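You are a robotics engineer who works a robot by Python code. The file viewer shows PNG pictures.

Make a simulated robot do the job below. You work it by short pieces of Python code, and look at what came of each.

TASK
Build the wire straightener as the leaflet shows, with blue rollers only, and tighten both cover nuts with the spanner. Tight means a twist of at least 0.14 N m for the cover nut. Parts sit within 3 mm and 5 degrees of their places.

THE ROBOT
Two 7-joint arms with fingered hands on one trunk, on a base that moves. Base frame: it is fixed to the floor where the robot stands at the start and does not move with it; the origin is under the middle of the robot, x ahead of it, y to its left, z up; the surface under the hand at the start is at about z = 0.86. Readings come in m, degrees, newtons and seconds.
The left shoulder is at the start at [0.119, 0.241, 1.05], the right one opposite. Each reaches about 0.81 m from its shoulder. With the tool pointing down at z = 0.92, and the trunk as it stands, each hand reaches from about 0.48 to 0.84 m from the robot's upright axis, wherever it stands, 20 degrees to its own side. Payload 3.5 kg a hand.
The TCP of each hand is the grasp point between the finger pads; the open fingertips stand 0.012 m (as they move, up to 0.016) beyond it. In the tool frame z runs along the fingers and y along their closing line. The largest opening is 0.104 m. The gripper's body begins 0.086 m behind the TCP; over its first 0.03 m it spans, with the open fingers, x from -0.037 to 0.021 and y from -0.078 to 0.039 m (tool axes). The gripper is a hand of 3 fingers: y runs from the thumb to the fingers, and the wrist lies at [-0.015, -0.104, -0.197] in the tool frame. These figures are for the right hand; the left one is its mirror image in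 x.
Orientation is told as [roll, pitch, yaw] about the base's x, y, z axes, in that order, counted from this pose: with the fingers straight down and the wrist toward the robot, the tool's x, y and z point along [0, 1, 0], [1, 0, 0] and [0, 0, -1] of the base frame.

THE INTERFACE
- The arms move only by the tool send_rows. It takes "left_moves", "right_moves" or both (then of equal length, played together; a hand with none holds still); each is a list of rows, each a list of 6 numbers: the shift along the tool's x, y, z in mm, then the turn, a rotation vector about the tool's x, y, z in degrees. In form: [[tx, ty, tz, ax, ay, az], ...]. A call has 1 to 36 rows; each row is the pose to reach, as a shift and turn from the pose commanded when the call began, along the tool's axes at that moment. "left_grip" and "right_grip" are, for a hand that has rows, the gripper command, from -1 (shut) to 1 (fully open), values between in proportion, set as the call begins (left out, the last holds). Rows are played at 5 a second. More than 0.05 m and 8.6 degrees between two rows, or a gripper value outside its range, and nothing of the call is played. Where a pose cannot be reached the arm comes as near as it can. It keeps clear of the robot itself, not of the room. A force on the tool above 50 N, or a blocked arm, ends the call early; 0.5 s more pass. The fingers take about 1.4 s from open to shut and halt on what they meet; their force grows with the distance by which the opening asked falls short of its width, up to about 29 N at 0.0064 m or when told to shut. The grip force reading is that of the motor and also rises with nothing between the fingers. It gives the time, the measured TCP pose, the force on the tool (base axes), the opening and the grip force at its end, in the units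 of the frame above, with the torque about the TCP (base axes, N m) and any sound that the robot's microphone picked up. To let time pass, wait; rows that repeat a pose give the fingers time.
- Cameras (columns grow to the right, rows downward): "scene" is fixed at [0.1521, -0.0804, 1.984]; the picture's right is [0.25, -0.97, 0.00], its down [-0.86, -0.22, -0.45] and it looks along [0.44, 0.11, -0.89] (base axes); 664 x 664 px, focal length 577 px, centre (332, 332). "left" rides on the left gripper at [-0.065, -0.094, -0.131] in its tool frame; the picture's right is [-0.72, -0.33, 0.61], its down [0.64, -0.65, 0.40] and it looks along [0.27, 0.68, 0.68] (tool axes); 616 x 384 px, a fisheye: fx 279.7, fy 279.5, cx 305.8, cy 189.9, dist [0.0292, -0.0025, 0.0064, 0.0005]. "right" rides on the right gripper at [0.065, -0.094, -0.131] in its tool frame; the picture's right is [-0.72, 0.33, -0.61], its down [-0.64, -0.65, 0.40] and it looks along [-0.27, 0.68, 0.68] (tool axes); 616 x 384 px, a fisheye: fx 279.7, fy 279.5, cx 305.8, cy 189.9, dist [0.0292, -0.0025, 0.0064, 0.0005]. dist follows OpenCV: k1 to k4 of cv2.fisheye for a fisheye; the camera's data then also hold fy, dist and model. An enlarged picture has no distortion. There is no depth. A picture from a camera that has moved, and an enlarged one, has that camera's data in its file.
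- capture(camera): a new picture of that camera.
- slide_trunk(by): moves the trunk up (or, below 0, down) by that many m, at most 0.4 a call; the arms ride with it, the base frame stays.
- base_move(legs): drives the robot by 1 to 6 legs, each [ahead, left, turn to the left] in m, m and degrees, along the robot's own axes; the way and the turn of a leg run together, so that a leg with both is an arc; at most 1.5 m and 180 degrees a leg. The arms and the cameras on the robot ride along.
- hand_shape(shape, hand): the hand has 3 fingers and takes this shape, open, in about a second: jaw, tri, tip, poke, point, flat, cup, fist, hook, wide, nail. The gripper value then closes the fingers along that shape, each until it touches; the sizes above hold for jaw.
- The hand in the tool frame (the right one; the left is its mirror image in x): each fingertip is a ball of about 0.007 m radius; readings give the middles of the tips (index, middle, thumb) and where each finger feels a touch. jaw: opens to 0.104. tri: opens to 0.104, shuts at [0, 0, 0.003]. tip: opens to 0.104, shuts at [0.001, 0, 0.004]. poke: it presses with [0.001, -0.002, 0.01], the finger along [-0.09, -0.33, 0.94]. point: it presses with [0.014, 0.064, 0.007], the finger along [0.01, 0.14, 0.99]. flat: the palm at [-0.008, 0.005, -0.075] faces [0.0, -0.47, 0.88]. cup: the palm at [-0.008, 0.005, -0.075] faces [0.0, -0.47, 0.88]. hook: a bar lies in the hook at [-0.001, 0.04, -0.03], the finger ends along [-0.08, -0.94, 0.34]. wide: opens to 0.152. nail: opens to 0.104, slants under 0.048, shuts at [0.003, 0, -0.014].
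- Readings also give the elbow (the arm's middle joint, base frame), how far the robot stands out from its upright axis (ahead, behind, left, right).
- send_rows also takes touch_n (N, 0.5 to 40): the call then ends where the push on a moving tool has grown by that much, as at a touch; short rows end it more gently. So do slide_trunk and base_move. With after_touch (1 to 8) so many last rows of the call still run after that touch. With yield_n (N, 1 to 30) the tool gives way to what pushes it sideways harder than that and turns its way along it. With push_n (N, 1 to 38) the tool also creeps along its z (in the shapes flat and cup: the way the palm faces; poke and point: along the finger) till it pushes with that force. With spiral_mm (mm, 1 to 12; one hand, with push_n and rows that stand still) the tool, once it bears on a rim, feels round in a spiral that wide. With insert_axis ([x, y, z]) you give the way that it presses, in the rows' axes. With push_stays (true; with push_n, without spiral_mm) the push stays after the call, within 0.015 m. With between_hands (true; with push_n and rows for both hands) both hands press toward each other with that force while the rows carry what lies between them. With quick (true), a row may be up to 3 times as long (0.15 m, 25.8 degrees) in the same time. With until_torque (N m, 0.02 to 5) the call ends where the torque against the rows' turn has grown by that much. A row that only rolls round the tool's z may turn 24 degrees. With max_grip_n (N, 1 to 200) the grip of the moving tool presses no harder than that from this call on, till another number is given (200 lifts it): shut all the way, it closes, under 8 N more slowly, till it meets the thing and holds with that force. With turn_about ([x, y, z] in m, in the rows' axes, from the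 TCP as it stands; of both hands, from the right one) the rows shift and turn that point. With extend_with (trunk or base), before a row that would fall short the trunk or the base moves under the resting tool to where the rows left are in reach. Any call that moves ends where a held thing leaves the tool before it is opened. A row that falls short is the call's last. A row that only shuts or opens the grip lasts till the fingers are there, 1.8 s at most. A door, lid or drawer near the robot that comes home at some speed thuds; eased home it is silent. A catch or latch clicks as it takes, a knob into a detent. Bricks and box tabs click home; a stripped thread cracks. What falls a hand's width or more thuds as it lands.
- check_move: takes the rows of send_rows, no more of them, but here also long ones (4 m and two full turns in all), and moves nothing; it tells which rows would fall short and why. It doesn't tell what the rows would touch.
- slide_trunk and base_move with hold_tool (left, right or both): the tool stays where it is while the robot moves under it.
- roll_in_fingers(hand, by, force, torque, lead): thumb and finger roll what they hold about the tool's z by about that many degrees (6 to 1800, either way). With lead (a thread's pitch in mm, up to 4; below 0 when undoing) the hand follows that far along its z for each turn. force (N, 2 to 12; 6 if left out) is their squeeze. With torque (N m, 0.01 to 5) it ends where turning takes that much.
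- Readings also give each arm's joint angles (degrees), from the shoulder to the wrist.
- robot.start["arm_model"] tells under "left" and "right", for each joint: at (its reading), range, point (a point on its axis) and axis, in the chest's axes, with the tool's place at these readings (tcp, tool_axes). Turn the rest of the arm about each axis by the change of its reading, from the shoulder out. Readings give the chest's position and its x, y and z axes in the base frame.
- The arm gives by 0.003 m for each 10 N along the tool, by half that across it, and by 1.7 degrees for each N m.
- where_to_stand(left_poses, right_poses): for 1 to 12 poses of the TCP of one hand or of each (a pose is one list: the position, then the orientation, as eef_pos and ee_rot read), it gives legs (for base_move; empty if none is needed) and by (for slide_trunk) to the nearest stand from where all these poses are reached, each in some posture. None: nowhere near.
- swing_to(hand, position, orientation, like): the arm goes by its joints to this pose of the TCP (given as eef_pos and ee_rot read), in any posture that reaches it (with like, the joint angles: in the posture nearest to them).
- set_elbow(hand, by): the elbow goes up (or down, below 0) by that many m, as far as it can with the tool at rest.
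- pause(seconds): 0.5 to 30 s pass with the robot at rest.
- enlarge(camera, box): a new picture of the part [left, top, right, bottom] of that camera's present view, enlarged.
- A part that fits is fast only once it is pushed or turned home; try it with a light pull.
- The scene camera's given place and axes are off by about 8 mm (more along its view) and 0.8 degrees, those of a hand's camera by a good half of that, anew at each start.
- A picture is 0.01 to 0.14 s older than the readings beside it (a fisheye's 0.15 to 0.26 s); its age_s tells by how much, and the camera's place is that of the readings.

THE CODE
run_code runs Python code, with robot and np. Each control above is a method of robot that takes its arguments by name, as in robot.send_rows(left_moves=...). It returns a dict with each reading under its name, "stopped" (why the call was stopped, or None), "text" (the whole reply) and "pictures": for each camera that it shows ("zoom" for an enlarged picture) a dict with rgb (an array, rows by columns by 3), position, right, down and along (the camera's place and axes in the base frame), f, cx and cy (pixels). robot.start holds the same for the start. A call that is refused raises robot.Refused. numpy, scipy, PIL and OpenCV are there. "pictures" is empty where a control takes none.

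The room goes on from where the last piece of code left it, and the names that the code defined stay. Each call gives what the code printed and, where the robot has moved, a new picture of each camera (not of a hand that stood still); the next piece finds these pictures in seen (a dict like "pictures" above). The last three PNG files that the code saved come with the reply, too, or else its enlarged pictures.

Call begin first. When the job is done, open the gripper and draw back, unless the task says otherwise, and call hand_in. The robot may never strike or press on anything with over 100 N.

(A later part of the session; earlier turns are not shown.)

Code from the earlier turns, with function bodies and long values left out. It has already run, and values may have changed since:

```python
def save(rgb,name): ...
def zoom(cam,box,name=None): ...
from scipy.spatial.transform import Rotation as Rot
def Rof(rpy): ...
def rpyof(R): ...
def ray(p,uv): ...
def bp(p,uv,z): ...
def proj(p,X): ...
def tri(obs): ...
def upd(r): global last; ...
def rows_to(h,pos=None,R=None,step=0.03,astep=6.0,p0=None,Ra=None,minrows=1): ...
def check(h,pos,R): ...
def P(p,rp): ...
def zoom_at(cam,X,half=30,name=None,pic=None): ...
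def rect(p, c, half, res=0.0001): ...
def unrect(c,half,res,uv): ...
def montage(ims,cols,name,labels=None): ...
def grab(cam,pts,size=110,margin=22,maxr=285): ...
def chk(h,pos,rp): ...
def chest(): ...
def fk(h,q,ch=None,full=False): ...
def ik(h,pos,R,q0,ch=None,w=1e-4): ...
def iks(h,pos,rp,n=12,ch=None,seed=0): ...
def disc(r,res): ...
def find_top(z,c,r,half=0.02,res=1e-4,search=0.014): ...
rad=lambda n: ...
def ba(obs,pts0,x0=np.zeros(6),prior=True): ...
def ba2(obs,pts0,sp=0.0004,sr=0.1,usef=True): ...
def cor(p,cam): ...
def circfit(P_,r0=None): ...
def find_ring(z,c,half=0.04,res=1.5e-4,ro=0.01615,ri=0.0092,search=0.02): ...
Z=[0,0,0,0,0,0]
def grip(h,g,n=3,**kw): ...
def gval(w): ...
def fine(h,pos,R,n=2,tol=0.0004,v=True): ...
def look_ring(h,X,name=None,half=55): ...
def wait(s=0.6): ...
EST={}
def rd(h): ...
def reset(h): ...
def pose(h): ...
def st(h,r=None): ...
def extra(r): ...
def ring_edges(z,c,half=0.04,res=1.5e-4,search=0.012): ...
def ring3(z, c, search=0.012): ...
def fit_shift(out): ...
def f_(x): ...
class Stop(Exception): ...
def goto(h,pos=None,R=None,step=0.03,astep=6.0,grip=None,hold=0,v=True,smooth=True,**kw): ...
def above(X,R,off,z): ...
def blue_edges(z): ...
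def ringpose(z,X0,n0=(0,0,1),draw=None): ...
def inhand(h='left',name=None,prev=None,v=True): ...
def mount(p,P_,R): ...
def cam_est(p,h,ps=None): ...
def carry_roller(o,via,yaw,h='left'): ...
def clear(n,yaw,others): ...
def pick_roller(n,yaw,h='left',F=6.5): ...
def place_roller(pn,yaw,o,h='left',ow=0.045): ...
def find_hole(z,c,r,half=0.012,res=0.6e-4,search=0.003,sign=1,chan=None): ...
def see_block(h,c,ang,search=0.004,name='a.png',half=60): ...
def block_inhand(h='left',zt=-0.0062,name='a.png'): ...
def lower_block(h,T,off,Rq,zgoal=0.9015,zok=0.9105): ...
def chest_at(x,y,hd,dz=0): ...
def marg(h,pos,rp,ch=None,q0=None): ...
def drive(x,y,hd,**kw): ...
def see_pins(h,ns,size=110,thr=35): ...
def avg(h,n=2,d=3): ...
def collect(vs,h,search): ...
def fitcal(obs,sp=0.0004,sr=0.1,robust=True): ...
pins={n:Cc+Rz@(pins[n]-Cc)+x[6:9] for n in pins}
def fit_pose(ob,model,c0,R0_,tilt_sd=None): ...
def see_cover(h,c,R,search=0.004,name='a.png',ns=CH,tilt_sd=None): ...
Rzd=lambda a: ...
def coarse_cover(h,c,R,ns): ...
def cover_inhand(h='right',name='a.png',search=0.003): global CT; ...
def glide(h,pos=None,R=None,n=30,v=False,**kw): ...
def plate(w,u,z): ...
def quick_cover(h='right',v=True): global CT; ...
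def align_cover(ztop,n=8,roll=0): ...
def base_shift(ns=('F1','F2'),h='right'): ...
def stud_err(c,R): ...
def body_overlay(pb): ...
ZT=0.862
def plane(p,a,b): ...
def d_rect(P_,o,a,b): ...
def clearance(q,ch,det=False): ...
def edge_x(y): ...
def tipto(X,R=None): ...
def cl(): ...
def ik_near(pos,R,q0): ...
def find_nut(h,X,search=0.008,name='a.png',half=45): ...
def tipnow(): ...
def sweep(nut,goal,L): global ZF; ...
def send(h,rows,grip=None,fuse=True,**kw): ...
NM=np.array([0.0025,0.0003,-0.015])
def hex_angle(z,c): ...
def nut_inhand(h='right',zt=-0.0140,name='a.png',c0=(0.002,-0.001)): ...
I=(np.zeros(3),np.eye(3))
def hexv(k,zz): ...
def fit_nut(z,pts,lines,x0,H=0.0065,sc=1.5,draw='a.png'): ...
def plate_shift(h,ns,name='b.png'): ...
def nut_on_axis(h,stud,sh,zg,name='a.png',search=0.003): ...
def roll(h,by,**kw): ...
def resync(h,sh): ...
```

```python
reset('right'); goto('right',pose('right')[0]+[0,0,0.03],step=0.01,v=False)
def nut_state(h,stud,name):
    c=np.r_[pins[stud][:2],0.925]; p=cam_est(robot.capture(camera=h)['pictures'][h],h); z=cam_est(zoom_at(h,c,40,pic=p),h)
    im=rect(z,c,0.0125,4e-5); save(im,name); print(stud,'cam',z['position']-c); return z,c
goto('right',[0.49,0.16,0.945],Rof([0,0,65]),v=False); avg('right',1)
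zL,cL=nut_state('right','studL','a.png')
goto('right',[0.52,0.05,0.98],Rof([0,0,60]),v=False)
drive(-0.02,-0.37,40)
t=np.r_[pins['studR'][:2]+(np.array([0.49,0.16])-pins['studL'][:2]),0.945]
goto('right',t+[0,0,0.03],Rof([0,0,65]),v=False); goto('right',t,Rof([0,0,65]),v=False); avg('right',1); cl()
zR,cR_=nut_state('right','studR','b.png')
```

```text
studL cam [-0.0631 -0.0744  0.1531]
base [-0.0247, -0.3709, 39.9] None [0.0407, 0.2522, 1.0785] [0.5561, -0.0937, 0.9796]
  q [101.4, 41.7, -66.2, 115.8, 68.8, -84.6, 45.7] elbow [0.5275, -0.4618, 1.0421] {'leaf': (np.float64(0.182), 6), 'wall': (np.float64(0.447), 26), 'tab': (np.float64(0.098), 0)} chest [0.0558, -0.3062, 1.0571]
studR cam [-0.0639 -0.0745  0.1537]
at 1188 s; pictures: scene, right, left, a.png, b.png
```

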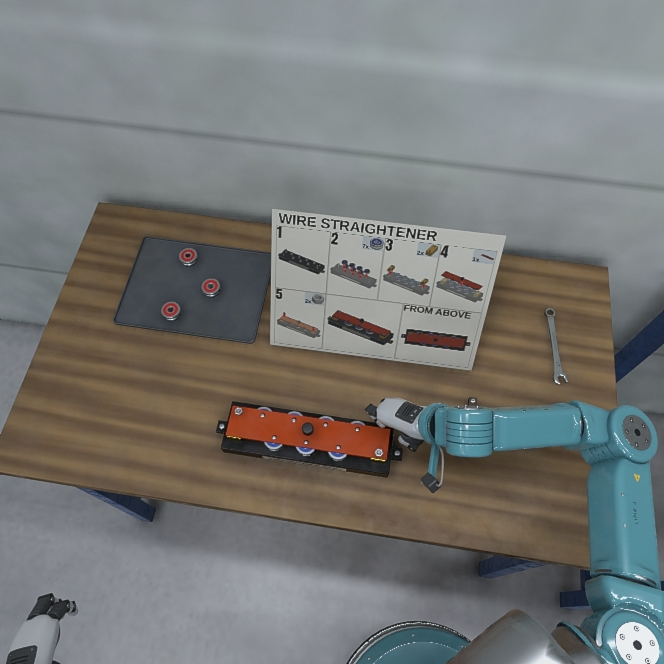

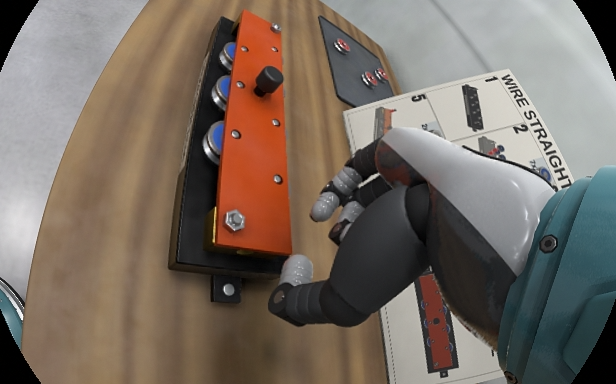

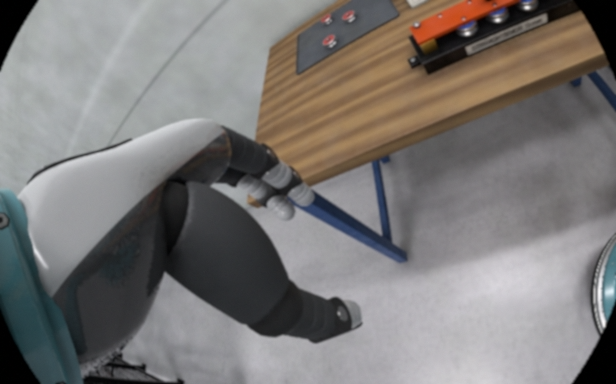

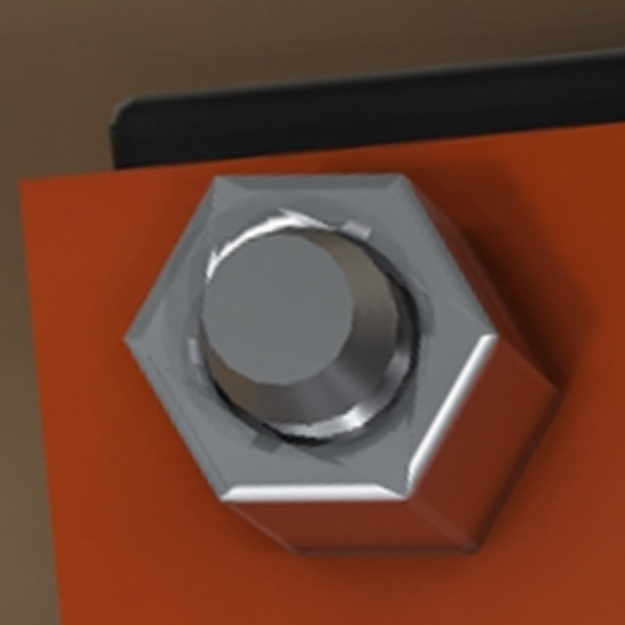

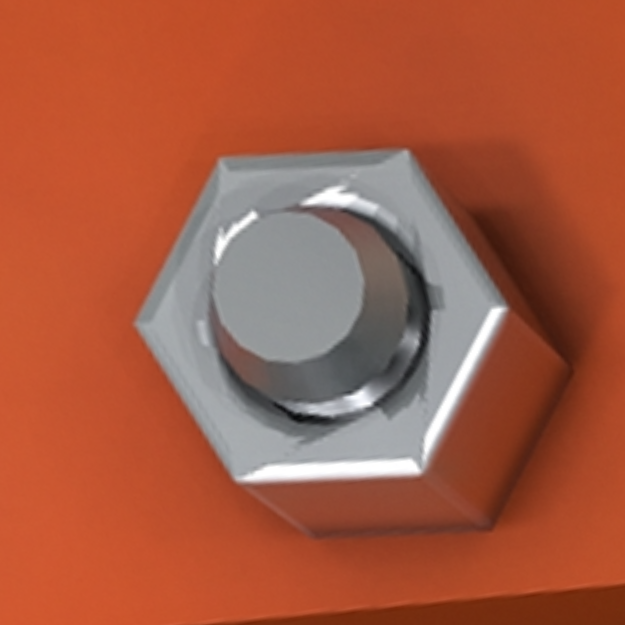

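```python
goto('right',[0.52,-0.25,1.0],Rof([0,0,55]),v=False)
drive(0.05,-0.40,58)
sp=np.array([0.775,-0.408,0.865])
assert chk('right',[0.775,-0.408,0.855],[0,0,103])
goto('right',[0.72,-0.38,0.97],Rof([0,0,80]),v=False); cl()
goto('right',[0.83,-0.37,0.93],Rof([0,0,90]),v=False); cl(); avg('right',1)
pr=cam_est(robot.capture(camera='right')['pictures']['right'],'right')
save(rect(pr,sp,0.11,2.5e-4),'a.png')
```

```text
base [0.0579, -0.3979, 57.8] None [-0.0798, 0.2119, 1.0797] [0.531, -0.1184, 1.0023]
[0.775, -0.408, 0.855] [0, 0, 103] every row is in reach
  q [101.2, 112.5, -65.4, 100.6, 115.2, -77.6, -31.5] elbow [0.5158, -0.6547, 1.0696] {'leaf': (np.float64(0.106), 6), 'wall': (np.float64(0.262), 14), 'tab': (np.float64(0.123), 0)} chest [0.1086, -0.315, 1.0579]
  q [98.7, 90.7, -66.0, 60.3, 114.6, -86.7, -60.6] elbow [0.5892, -0.5673, 1.0619] {'leaf': (np.float64(0.107), 8), 'wall': (np.float64(0.133), 14), 'tab': (np.float64(0.083), 0)} chest [0.1085, -0.3151, 1.0579]
at 1200 s; pictures: scene, right, left, a.png
```

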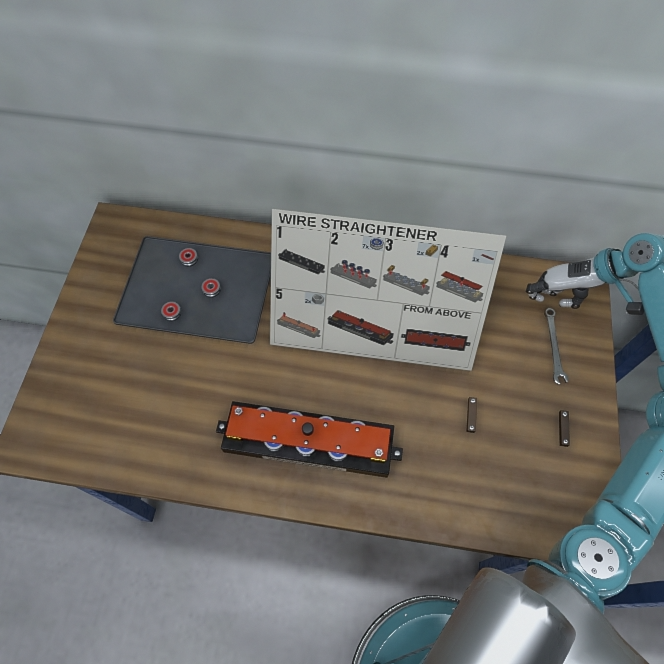

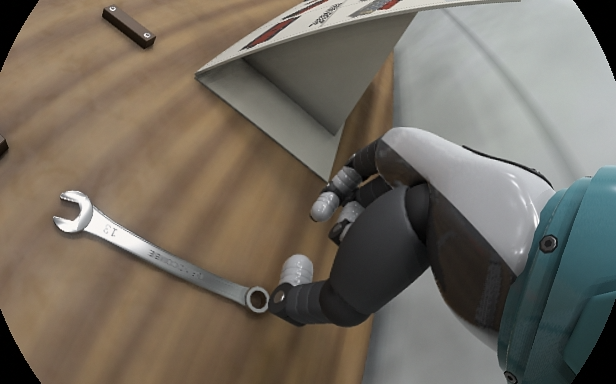

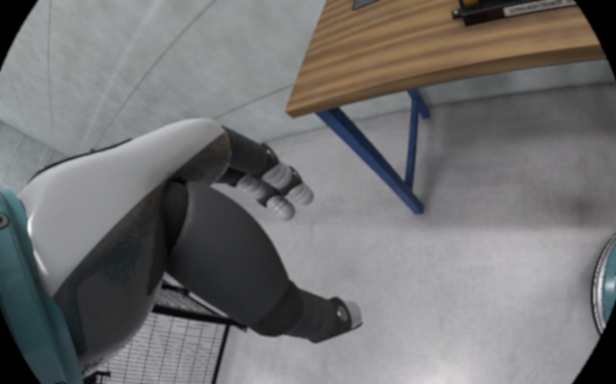

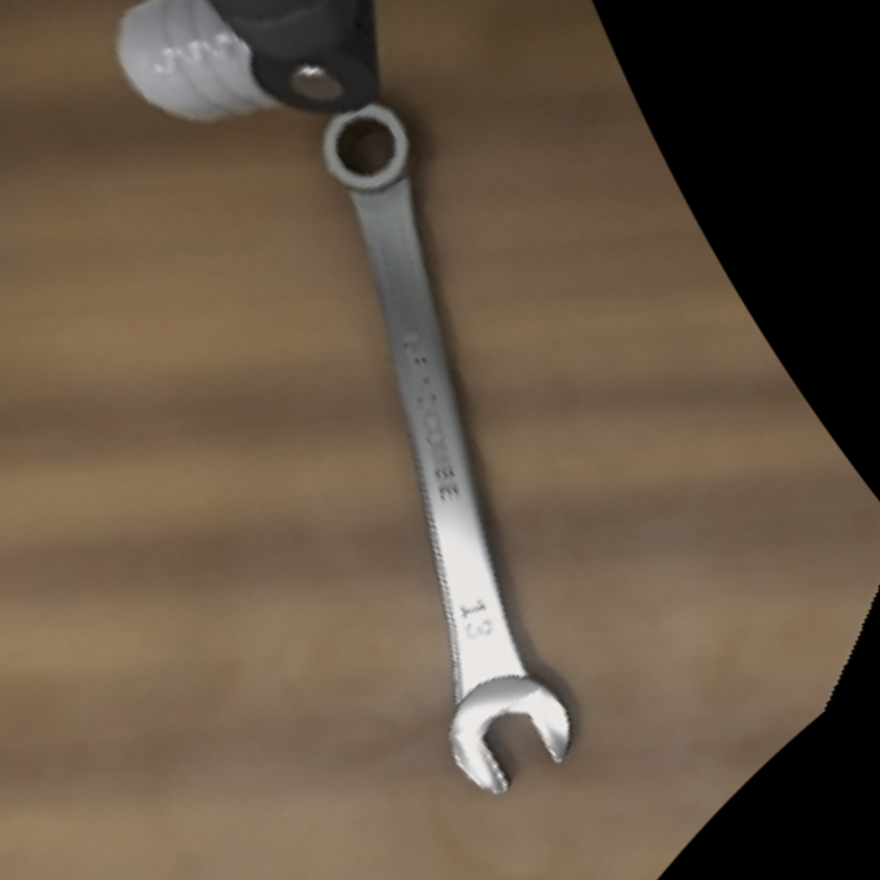

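```python
cj=np.array([0.700,-0.426,0.868]); cr=np.array([0.848,-0.390,0.870])
zj1=cam_est(zoom_at('right',cj,45),'right'); zr1=cam_est(zoom_at('right',cr,40),'right')
Rp=Rof([0,0,103.5]); goto('right',above(sp,Rp,NM,0.90),Rp,v=False); goto('right',above(sp,Rp,NM,0.875),Rp,step=0.012,v=False); cl(); avg('right',1)
zj2=cam_est(zoom_at('right',cj,50),'right'); zr2=cam_est(zoom_at('right',cr,40),'right'); zm2=cam_est(zoom_at('right',sp,60),'right')
montage([rect(zj1,cj,0.025,1e-4),rect(zj2,cj,0.025,1e-4),rect(zr1,cr,0.025,1e-4),rect(zr2,cr,0.025,1e-4)],2,'a.png')
save(zj2['rgb'],'b.png'); save(zm2['rgb'],'c.png'); print(zj1['position']-cj,zj2['position']-cj)
```

```text
q [94.5, 102.1, -77.3, 72.9, 127.8, -82.1, -76.7] elbow [0.56, -0.6129, 1.0618] {'leaf': (np.float64(0.133), 8), 'wall': (np.float64(0.165), 14), 'tab': (np.float64(0.028), 0)} chest [0.1089, -0.3132, 1.0543]
[ 0.0647 -0.0395  0.1948] [ 0.0367 -0.0895  0.1404]
at 1204 s; pictures: scene, right, a.png, b.png, c.png
```

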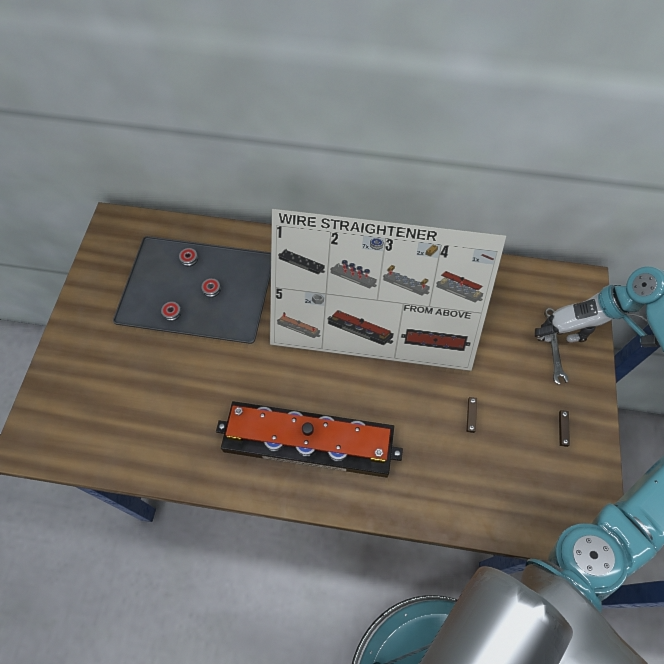

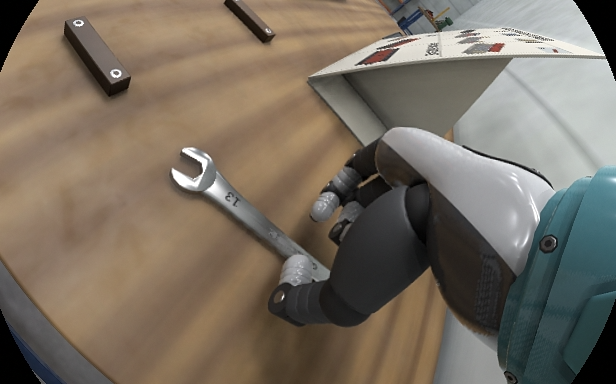

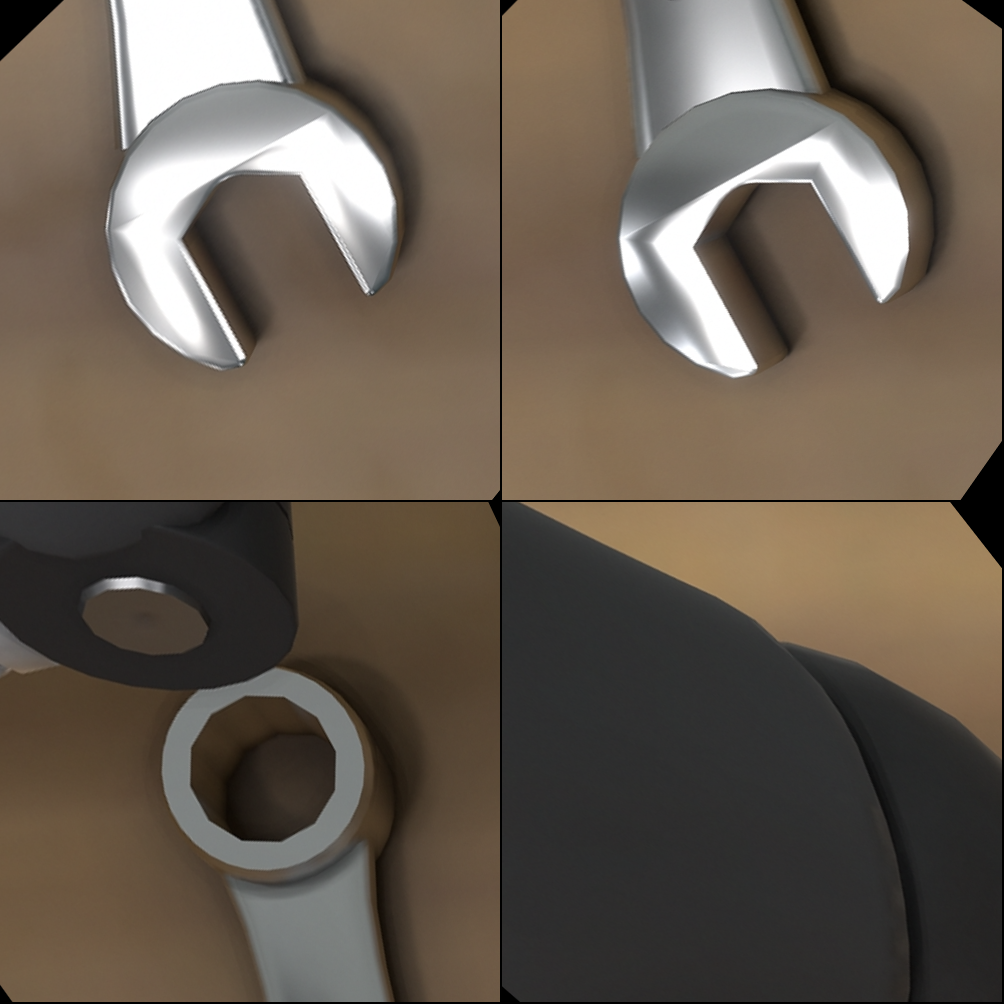

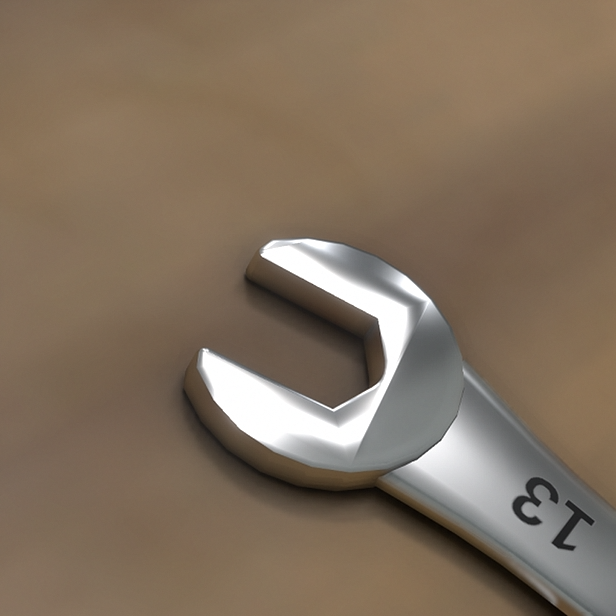

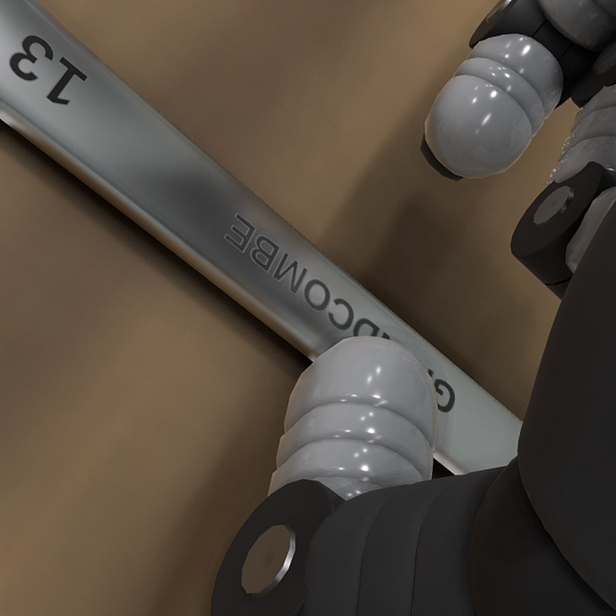

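```python
SPJ=np.array([0.7001,-0.4267]); SPR=np.array([0.8463,-0.3914]); us=(SPR-SPJ)/np.linalg.norm(SPR-SPJ)
gp=np.r_[SPJ+us*0.068,0.865]; Rp=Rof([0,0,103.6]); grip('right',gval(0.024),4)
goto('right',above(gp,Rp,NM,0.862),Rp,step=0.005,hold=1,v=False)
r=goto('right',above(gp,Rp,NM,0.848),Rp,step=0.001,touch_n=2.5); wait()
zoom('right',[255,180,365,290],'b.png'); SP_POSE=pose('right'); print(SP_POSE[0])
zj3=cam_est(zoom_at('right',cj,50),'right',I)
keep=pose('right')
r=send('right',[Z]*2,push_n=3)
r=send('right',[Z]*7,-1,max_grip_n=8,push_n=3); extra(r); print(r['right_width'],r['right_gripper_force'])
EST['right']=[np.r_[keep[0][:2],rd('right')[0][2]],keep[1],3]
r=send('right',[[0,0,-2,0,0,0],[0,0,-5,0,0,0],[0,0,-8,0,0,0]]); r=wait(1.0); extra(r); st('right')
zoom('right',[255,180,365,290],'a.png'); zoom('right',[140,110,260,230],'c.png')
```

```text
grip -0.538 w 0.0238 gf 0.0 [[0.0022, 0.0205, -0.0127], [-0.009, -0.005, -0.0469], [0.0024, -0.0205, -0.0158]] {} None
right t 1210.8 est [ 0.7687 -0.4105  0.8541] read [0.7692, -0.4099, 0.8541] [-0.2, -0.1, 103.5] F [-0.7, 0.0, 1.3] T [0.01, -0.01, -0.03] w 0.0235 gf 0.0 stop stopped in row 13 (right hand): the force on the tool changed by as much as was asked; the commanded pose now lies on the row's line, as far along as the tool got
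[ 0.7687 -0.4105  0.8541]
   > left_mean force: [-0.11, -0.24, 0.02]
   > right_mean force: [-0.18, 0.63, 3.08]
   > right_touch: [[0.0042, 0.007, -0.0113], -, [0.003, -0.0086, -0.0119]]
   > stops so far: 1
0.0093 4.7
   > left_mean force: [0.01, 0.0, -0.03]
   > right_mean force: [-0.04, 0.29, -0.92]
   > right_touch: [[0.0032, 0.0022, -0.0118], -, [0.0028, -0.0095, -0.0073]]
   > stops so far: 1
right t 1215.8 est [ 0.7688 -0.4102  0.8598] read [0.7692, -0.4093, 0.8596] [-0.1, -0.1, 103.4] F [0.1, -0.8, -1.4] T [0.06, 0.02, -0.03] w 0.0058 gf 8.2 stop None
at 1216 s; pictures: scene, right, b.png, a.png, c.png
```

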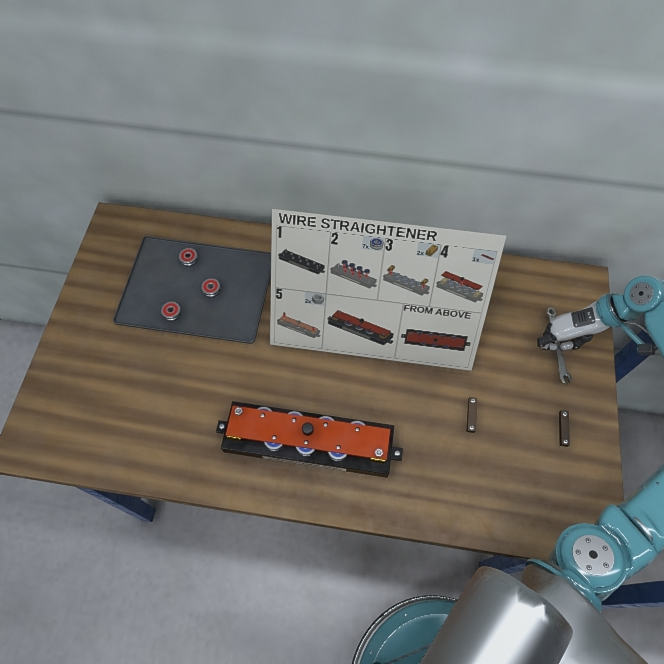

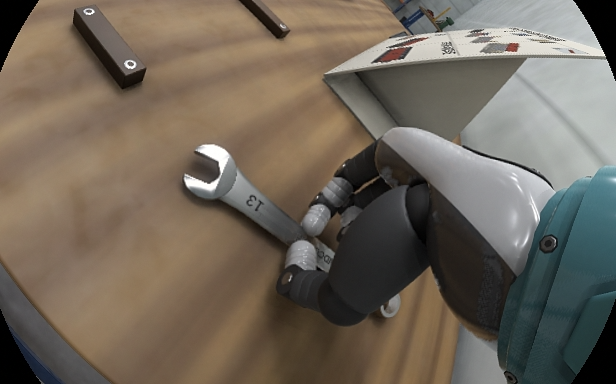

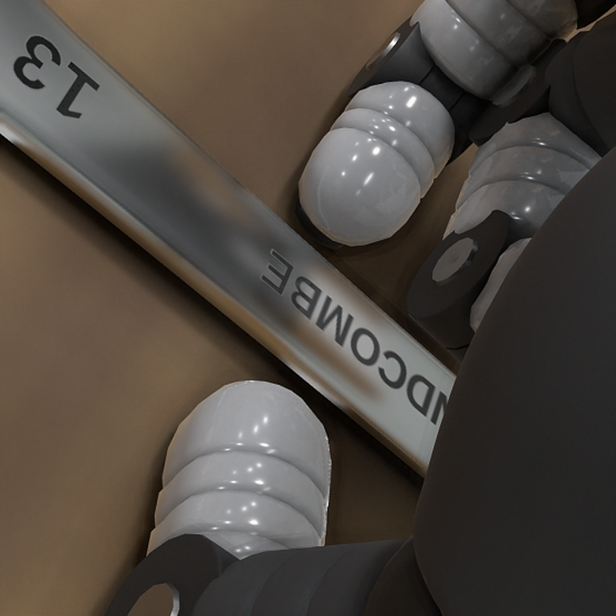

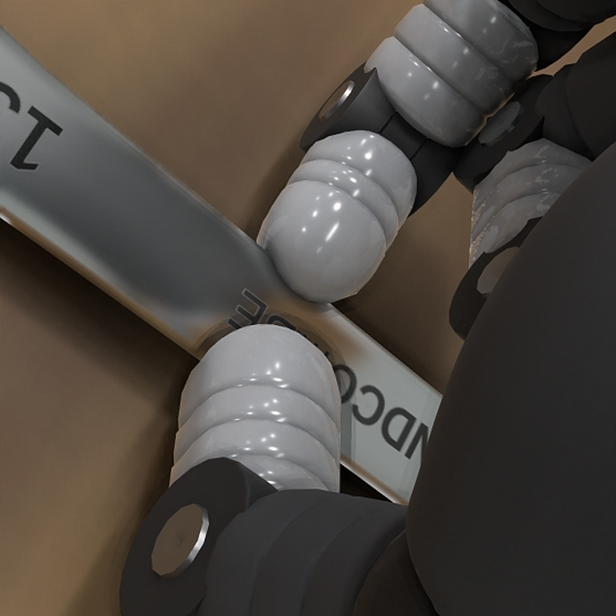

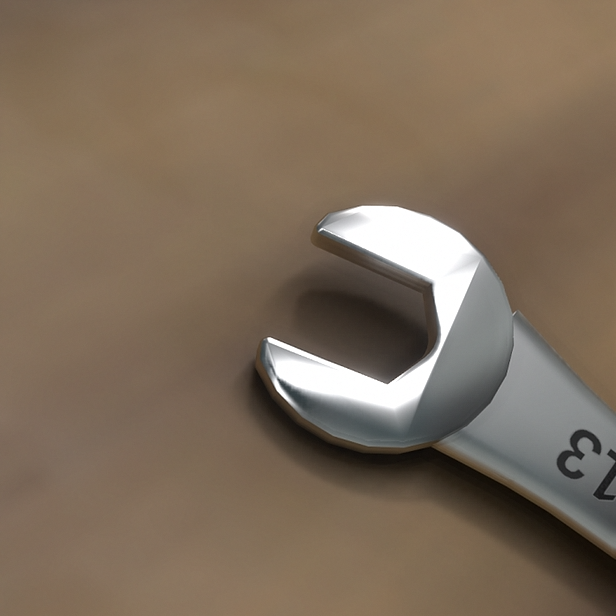

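```python
r=wait(1.0)
print(r['text'])
p=robot.capture(camera='right')
zoom('right',[120,90,440,330],'a.png')
zoom('right',[140,110,260,230],'b.png')
zoom('right',[255,180,365,290],'c.png')
import inspect
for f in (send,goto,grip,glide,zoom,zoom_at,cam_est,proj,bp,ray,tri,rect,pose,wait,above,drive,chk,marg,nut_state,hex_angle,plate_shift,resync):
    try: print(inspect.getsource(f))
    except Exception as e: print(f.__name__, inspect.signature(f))
```

```text
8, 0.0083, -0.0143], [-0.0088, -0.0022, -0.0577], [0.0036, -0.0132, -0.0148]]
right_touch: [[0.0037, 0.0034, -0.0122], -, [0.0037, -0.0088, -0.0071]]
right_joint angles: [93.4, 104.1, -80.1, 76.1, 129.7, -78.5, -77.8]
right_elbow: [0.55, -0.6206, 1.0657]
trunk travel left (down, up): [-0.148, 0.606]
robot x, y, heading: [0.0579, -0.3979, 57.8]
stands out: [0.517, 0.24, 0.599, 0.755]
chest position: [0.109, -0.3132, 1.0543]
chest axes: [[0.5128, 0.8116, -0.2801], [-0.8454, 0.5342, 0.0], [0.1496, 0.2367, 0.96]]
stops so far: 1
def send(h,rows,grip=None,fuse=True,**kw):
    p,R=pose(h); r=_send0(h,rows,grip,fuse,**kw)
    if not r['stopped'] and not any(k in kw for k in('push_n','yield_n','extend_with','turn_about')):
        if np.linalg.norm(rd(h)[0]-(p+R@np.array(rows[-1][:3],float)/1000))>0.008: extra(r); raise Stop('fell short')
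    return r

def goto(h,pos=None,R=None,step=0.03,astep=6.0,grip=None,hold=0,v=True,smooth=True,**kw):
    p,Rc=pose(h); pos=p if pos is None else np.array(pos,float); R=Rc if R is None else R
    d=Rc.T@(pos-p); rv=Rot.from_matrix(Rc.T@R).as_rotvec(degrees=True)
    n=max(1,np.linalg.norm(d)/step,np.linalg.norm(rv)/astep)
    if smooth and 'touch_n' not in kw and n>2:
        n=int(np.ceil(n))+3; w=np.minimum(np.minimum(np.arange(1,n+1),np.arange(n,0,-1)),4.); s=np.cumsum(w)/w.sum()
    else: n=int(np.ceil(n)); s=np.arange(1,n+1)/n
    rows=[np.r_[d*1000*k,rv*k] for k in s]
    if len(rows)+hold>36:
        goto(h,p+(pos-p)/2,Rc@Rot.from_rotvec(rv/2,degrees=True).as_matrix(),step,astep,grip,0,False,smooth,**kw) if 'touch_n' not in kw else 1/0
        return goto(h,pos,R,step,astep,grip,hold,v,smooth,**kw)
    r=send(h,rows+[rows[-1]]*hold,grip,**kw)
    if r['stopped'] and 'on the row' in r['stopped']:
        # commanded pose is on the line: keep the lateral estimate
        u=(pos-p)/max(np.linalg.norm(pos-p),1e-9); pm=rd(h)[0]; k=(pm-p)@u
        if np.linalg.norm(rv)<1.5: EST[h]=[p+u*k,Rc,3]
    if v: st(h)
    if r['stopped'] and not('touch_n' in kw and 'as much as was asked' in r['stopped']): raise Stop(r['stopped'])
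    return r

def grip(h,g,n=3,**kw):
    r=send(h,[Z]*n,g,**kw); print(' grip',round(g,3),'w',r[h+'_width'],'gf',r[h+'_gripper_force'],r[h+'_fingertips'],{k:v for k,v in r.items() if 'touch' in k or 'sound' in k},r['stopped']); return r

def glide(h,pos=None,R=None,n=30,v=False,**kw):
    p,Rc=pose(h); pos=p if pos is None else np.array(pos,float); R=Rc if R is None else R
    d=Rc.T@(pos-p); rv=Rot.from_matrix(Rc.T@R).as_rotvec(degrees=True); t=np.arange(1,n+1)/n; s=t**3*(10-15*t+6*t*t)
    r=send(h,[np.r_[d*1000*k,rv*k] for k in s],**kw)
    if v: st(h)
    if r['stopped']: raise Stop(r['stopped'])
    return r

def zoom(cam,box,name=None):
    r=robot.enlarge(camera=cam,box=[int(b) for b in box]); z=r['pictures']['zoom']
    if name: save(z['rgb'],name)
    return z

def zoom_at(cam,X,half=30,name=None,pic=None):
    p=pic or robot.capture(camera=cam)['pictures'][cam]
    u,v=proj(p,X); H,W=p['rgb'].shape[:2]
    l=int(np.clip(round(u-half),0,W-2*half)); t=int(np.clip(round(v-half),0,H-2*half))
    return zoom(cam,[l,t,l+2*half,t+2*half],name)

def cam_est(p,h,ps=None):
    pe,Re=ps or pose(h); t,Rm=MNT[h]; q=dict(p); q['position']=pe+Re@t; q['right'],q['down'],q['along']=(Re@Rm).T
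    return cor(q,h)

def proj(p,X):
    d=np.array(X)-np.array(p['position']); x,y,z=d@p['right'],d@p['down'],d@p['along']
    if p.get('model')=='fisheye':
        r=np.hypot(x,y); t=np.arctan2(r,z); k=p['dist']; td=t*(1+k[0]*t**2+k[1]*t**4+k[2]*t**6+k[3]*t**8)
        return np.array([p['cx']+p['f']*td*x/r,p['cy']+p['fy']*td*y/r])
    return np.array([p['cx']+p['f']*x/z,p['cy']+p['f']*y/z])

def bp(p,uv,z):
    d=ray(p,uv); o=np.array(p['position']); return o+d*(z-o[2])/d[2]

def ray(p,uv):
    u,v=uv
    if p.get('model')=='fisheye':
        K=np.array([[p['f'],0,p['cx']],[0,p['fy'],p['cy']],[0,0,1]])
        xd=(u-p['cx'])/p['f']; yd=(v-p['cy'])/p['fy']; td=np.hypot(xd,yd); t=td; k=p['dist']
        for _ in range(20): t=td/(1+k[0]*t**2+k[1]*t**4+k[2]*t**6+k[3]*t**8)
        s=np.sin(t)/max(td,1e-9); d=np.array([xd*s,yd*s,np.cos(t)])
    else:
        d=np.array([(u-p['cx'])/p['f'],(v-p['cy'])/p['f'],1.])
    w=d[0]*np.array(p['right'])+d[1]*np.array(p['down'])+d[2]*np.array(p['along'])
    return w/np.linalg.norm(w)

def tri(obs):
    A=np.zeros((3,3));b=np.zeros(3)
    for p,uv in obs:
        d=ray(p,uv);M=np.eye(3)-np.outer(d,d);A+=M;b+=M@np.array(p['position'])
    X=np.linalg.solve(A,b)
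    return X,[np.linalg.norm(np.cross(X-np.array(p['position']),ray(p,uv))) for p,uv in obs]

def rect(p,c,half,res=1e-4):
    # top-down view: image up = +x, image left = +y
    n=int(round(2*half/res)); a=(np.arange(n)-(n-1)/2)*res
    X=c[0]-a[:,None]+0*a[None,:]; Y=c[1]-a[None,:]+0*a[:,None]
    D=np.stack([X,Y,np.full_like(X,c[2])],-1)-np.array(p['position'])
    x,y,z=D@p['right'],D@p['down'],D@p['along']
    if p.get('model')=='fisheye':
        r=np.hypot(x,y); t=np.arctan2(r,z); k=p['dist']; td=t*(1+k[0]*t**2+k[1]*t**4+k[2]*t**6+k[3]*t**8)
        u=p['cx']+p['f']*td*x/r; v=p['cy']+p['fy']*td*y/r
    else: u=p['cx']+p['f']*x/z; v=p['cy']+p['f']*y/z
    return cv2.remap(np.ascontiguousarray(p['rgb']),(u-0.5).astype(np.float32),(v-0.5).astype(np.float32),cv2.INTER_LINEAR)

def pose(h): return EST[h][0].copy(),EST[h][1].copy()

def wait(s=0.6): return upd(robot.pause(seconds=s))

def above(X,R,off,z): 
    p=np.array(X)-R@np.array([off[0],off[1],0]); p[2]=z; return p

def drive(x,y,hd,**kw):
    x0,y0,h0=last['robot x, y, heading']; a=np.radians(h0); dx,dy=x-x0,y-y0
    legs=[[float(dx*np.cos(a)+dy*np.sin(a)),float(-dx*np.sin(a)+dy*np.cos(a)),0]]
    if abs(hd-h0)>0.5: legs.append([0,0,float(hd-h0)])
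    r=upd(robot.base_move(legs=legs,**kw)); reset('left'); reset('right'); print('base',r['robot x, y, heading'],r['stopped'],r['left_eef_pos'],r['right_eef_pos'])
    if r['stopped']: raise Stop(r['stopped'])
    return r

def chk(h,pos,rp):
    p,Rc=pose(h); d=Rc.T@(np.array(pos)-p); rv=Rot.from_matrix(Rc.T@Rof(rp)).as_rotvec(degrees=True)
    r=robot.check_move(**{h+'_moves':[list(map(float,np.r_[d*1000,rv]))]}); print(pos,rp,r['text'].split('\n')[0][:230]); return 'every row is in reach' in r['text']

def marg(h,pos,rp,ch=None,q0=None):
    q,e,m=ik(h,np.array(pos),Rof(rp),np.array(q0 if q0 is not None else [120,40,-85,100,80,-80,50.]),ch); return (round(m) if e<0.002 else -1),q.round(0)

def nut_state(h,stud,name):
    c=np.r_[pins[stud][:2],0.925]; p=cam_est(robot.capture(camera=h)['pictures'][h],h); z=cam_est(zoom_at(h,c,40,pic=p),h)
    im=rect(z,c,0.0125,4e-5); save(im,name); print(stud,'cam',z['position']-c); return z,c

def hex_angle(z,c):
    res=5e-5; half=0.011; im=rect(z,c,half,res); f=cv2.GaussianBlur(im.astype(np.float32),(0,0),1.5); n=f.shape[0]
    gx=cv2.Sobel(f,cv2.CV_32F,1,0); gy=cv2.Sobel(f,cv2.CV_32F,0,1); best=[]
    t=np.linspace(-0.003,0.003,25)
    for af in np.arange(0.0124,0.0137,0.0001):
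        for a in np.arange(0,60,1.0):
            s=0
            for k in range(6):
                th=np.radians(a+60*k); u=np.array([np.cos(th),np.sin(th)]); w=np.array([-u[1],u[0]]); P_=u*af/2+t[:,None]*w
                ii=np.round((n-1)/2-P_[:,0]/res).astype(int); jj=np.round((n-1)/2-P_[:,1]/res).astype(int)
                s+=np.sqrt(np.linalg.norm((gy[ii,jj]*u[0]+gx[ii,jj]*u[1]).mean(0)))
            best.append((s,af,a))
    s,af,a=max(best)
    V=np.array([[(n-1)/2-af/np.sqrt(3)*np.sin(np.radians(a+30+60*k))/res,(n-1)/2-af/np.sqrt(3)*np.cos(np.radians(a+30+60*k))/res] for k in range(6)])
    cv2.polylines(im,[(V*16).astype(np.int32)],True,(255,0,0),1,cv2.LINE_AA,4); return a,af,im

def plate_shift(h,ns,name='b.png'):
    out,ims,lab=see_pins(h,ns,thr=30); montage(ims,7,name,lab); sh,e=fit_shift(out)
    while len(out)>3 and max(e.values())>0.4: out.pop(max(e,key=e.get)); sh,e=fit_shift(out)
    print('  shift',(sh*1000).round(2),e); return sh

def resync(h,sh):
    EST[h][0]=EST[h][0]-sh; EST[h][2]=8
at 1217 s; pictures: scene, a.png, b.png, c.png
```

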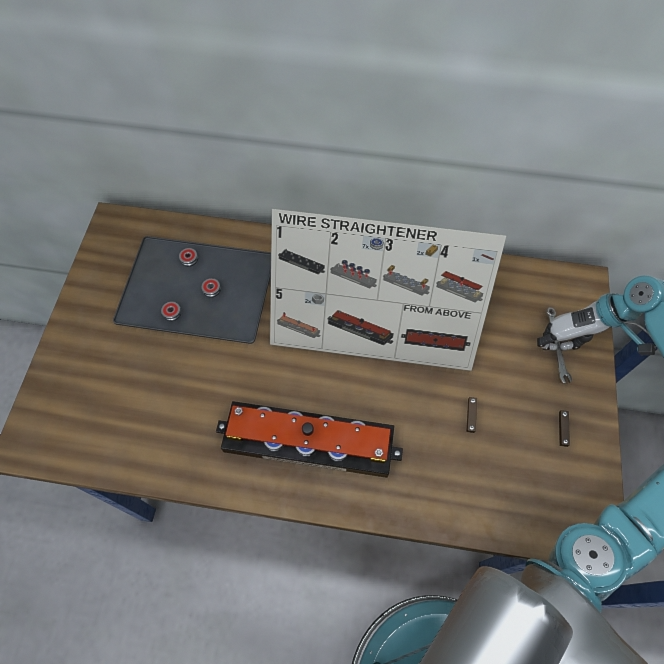

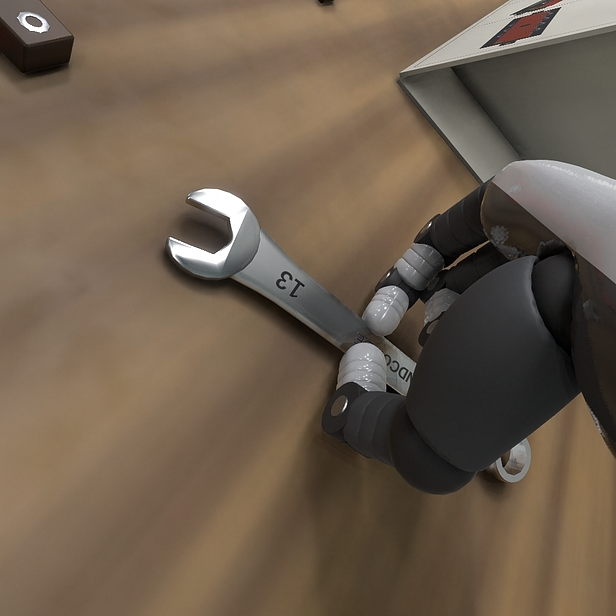

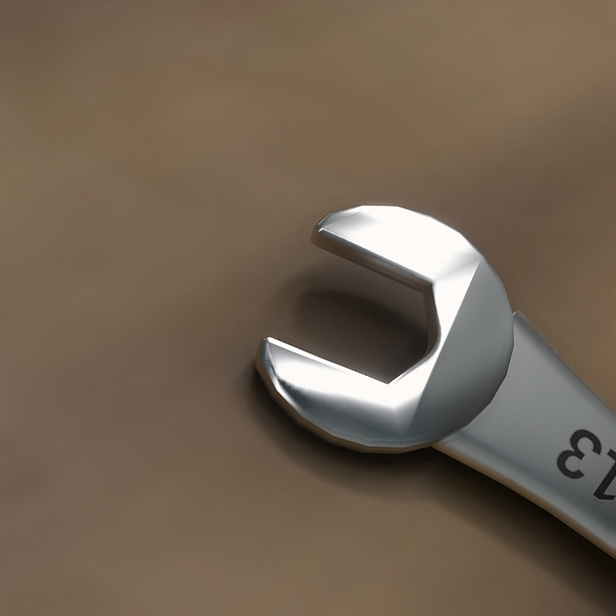

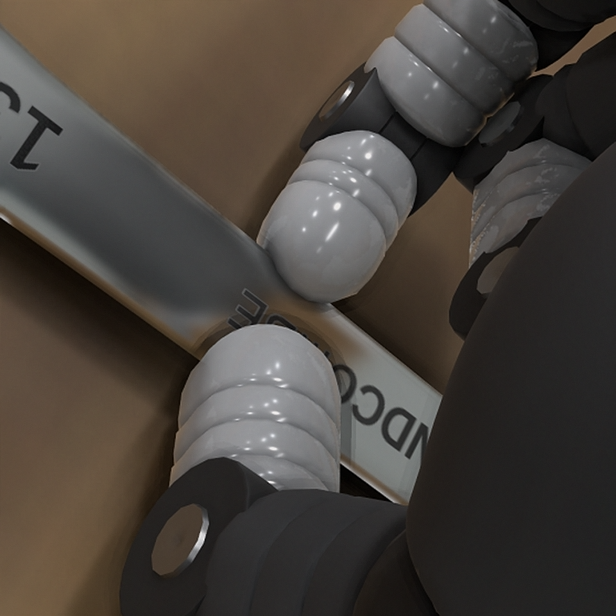

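```python
print(r['text'])
print({k:(v if k!='rgb' else v.shape) for k,v in zj3.items()})
zj4=cam_est(zoom('right',[140,110,260,230]),'right',I)
print({k:(v if k!='rgb' else v.shape) for k,v in zj4.items()})
save(zj3['rgb'],'a.png'); save(zj4['rgb'],'b.png')
zr4=cam_est(zoom('right',[350,265,430,345],'c.png'),'right',I)
print(SP_POSE, pose('right'))
```

```text
time: 1216.8
left_eef_pos: [-0.0801, 0.2121, 1.0795]
left_ee_rot: [0.0, -0.2, 47.4]
left_ft_force: [-0.8, 0.6, 0.0]
left_mean force: [0.06, -0.22, 0.08]
left_wrist_torque: [0.01, -0.03, 0.02]
left_width: 0.0693
left_gripper_force: 0.0
left_shape: jaw
left_fingertips: [[-0.0062, 0.0414, 0.0038], [0.011, 0.0423, 0.0045], [0.0002, -0.0432, 0.003]]
left_joint angles: [134.6, 86.4, -71.9, 106.1, 98.0, -97.3, 12.3]
left_elbow: [-0.3183, 0.0227, 1.0767]
right_eef_pos: [0.7692, -0.4093, 0.8596]
right_ee_rot: [-0.1, 0.0, 103.4]
right_ft_force: [0.1, -0.2, -0.9]
right_mean force: [-0.24, -0.18, -0.6]
right_wrist_torque: [0.0, -0.01, -0.01]
right_width: 0.0058
right_gripper_force: 8.4
right_shape: nail
right_fingertips: [[0.0038, 0.0083, -0.0143], [-0.0088, -0.0022, -0.0577], [0.0036, -0.0132, -0.0148]]
right_touch: [[0.0037, 0.0034, -0.0122], -, [0.0037, -0.0088, -0.0071]]
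right_joint angles: [93.4, 104.1, -80.1, 76.1, 129.7, -78.5, -77.8]
right_elbow: [0.55, -0.6206, 1.0657]
trunk travel left (down, up): [-0.148, 0.606]
robot x, y, heading: [0.0579, -0.3979, 57.8]
stands out: [0.517, 0.24, 0.599, 0.755]
chest position: [0.109, -0.3132, 1.0543]
chest axes: [[0.5128, 0.8116, -0.2801], [-0.8454, 0.5342, 0.0], [0.1496, 0.2367, 0.96]]
stops so far: 1
{'position': array([ 0.0647, -0.0953, -0.1335]), 'right': array([-0.7151,  0.3298, -0.6163]), 'down': array([-0.648 , -0.6435,  0.4075]), 'along': array([-0.2623,  0.6907,  0.6739]), 'f': 1492.2, 'cx': 807.8, 'cy': 534.5, 'age_s': 0.245, 'rgb': (616, 616, 3)}
{'position': array([ 0.0647, -0.0953, -0.1335]), 'right': array([-0.7151,  0.3298, -0.6163]), 'down': array([-0.648 , -0.6435,  0.4075]), 'along': array([-0.2623,  0.6907,  0.6739]), 'f': 1185.5, 'cx': 811.8, 'cy': 407.4, 'age_s': 0.247, 'rgb': (616, 616, 3)}
(array([ 0.7687, -0.4105,  0.8541]), array([[-0.972 , -0.2349,  0.0006],
       [-0.2349,  0.972 ,  0.0002],
       [-0.0007, -0.    , -1.    ]])) (array([ 0.7688, -0.4102,  0.8598]), array([[-0.9722, -0.2341,  0.0013],
       [-0.2341,  0.9722,  0.0003],
       [-0.0014, -0.    , -1.    ]]))
at 1217 s; pictures: a.png, b.png, c.png
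```

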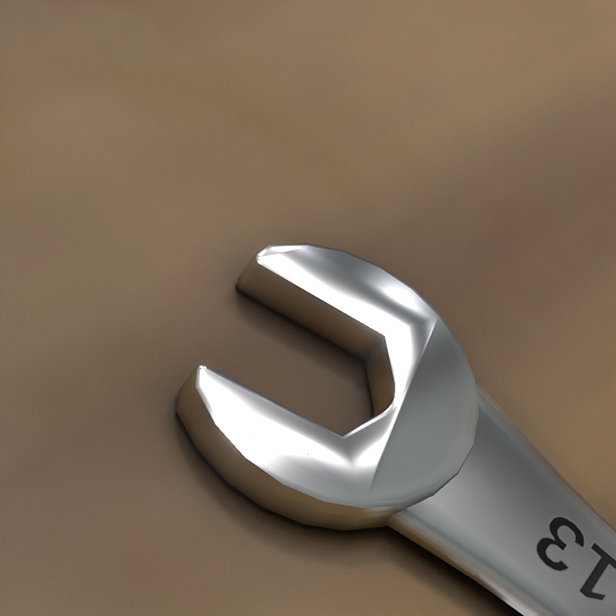

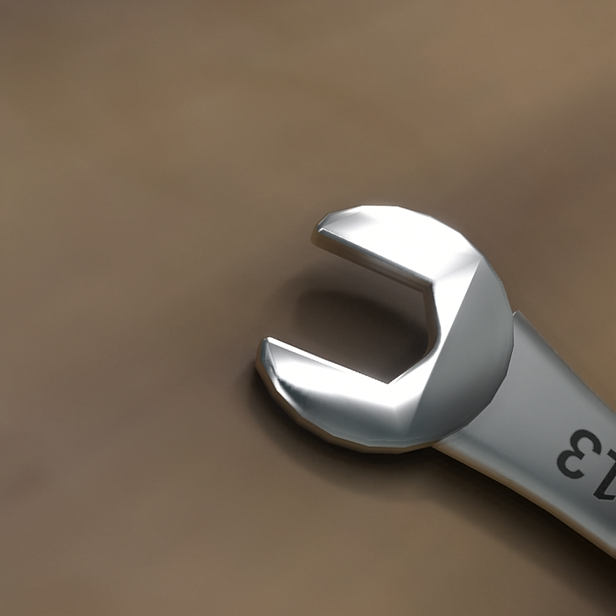

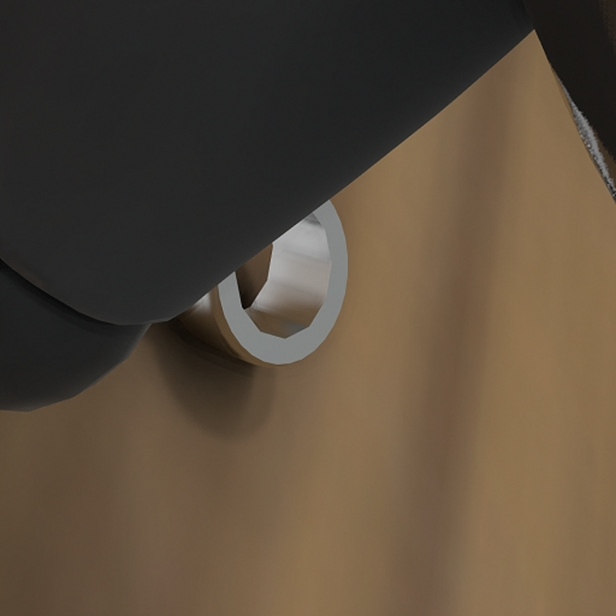

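```python
pr=cam_est(robot.capture(camera='right')['pictures']['right'],'right')
c=np.array([0.61,-0.435,0.876])
z=cam_est(zoom_at('right',c,55,'a.png',pic=pr),'right')
im=rect(z,c,0.05,1.6e-4); save(im,'b.png')
ps=robot.capture(camera='scene')['pictures']['scene']
zs=zoom_at('scene',[0.70,-0.42,0.87],75,'c.png',pic=ps)
# PnP of the jaw from its corners
zt=-(ZT+0.0055-0.8541)
P0=[(262,262),(386,336),(345,436),(203,368),(436,321),(388,514)]
P1=[(323,231),(434,284),(388,383),(268,339),(478,261),(433,447)]
X0=np.array([bp(zj3,p,zt) for p in P0]); print(X0.round(4))
from scipy.optimize import least_squares
c0=np.array([0.003,-0.0025,-0.0106])
def res(v):
    Rm=Rot.from_rotvec(v[:3]).as_matrix(); X=(X0[:5]-c0)@Rm.T+c0+v[3:]
    return np.r_[np.ravel([proj(zj4,x)-p for x,p in zip(X,P1)]),v[3:]*1000*0.7]
s=least_squares(res,np.zeros(6)); print(np.degrees(s.x[:3]),s.x[3:],s.fun.round(1))
```

```text
[[ 0.0818  0.0048 -0.0134]
 [ 0.0687  0.008  -0.0134]
 [ 0.065  -0.0049 -0.0134]
 [ 0.0784 -0.0093 -0.0134]
 [ 0.0661  0.0141 -0.0134]
 [ 0.0573 -0.0087 -0.0134]]
[-21.3182  -0.6082  -2.3282] [ 0.0007 -0.0042  0.0029] [ 0.1  0.6 -2.  -0.7  1.2 -0.7 -0.4  0.5  1.3  0.2  0.5 -2.9  2.1]
at 1217 s; pictures: a.png, b.png, c.png
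```

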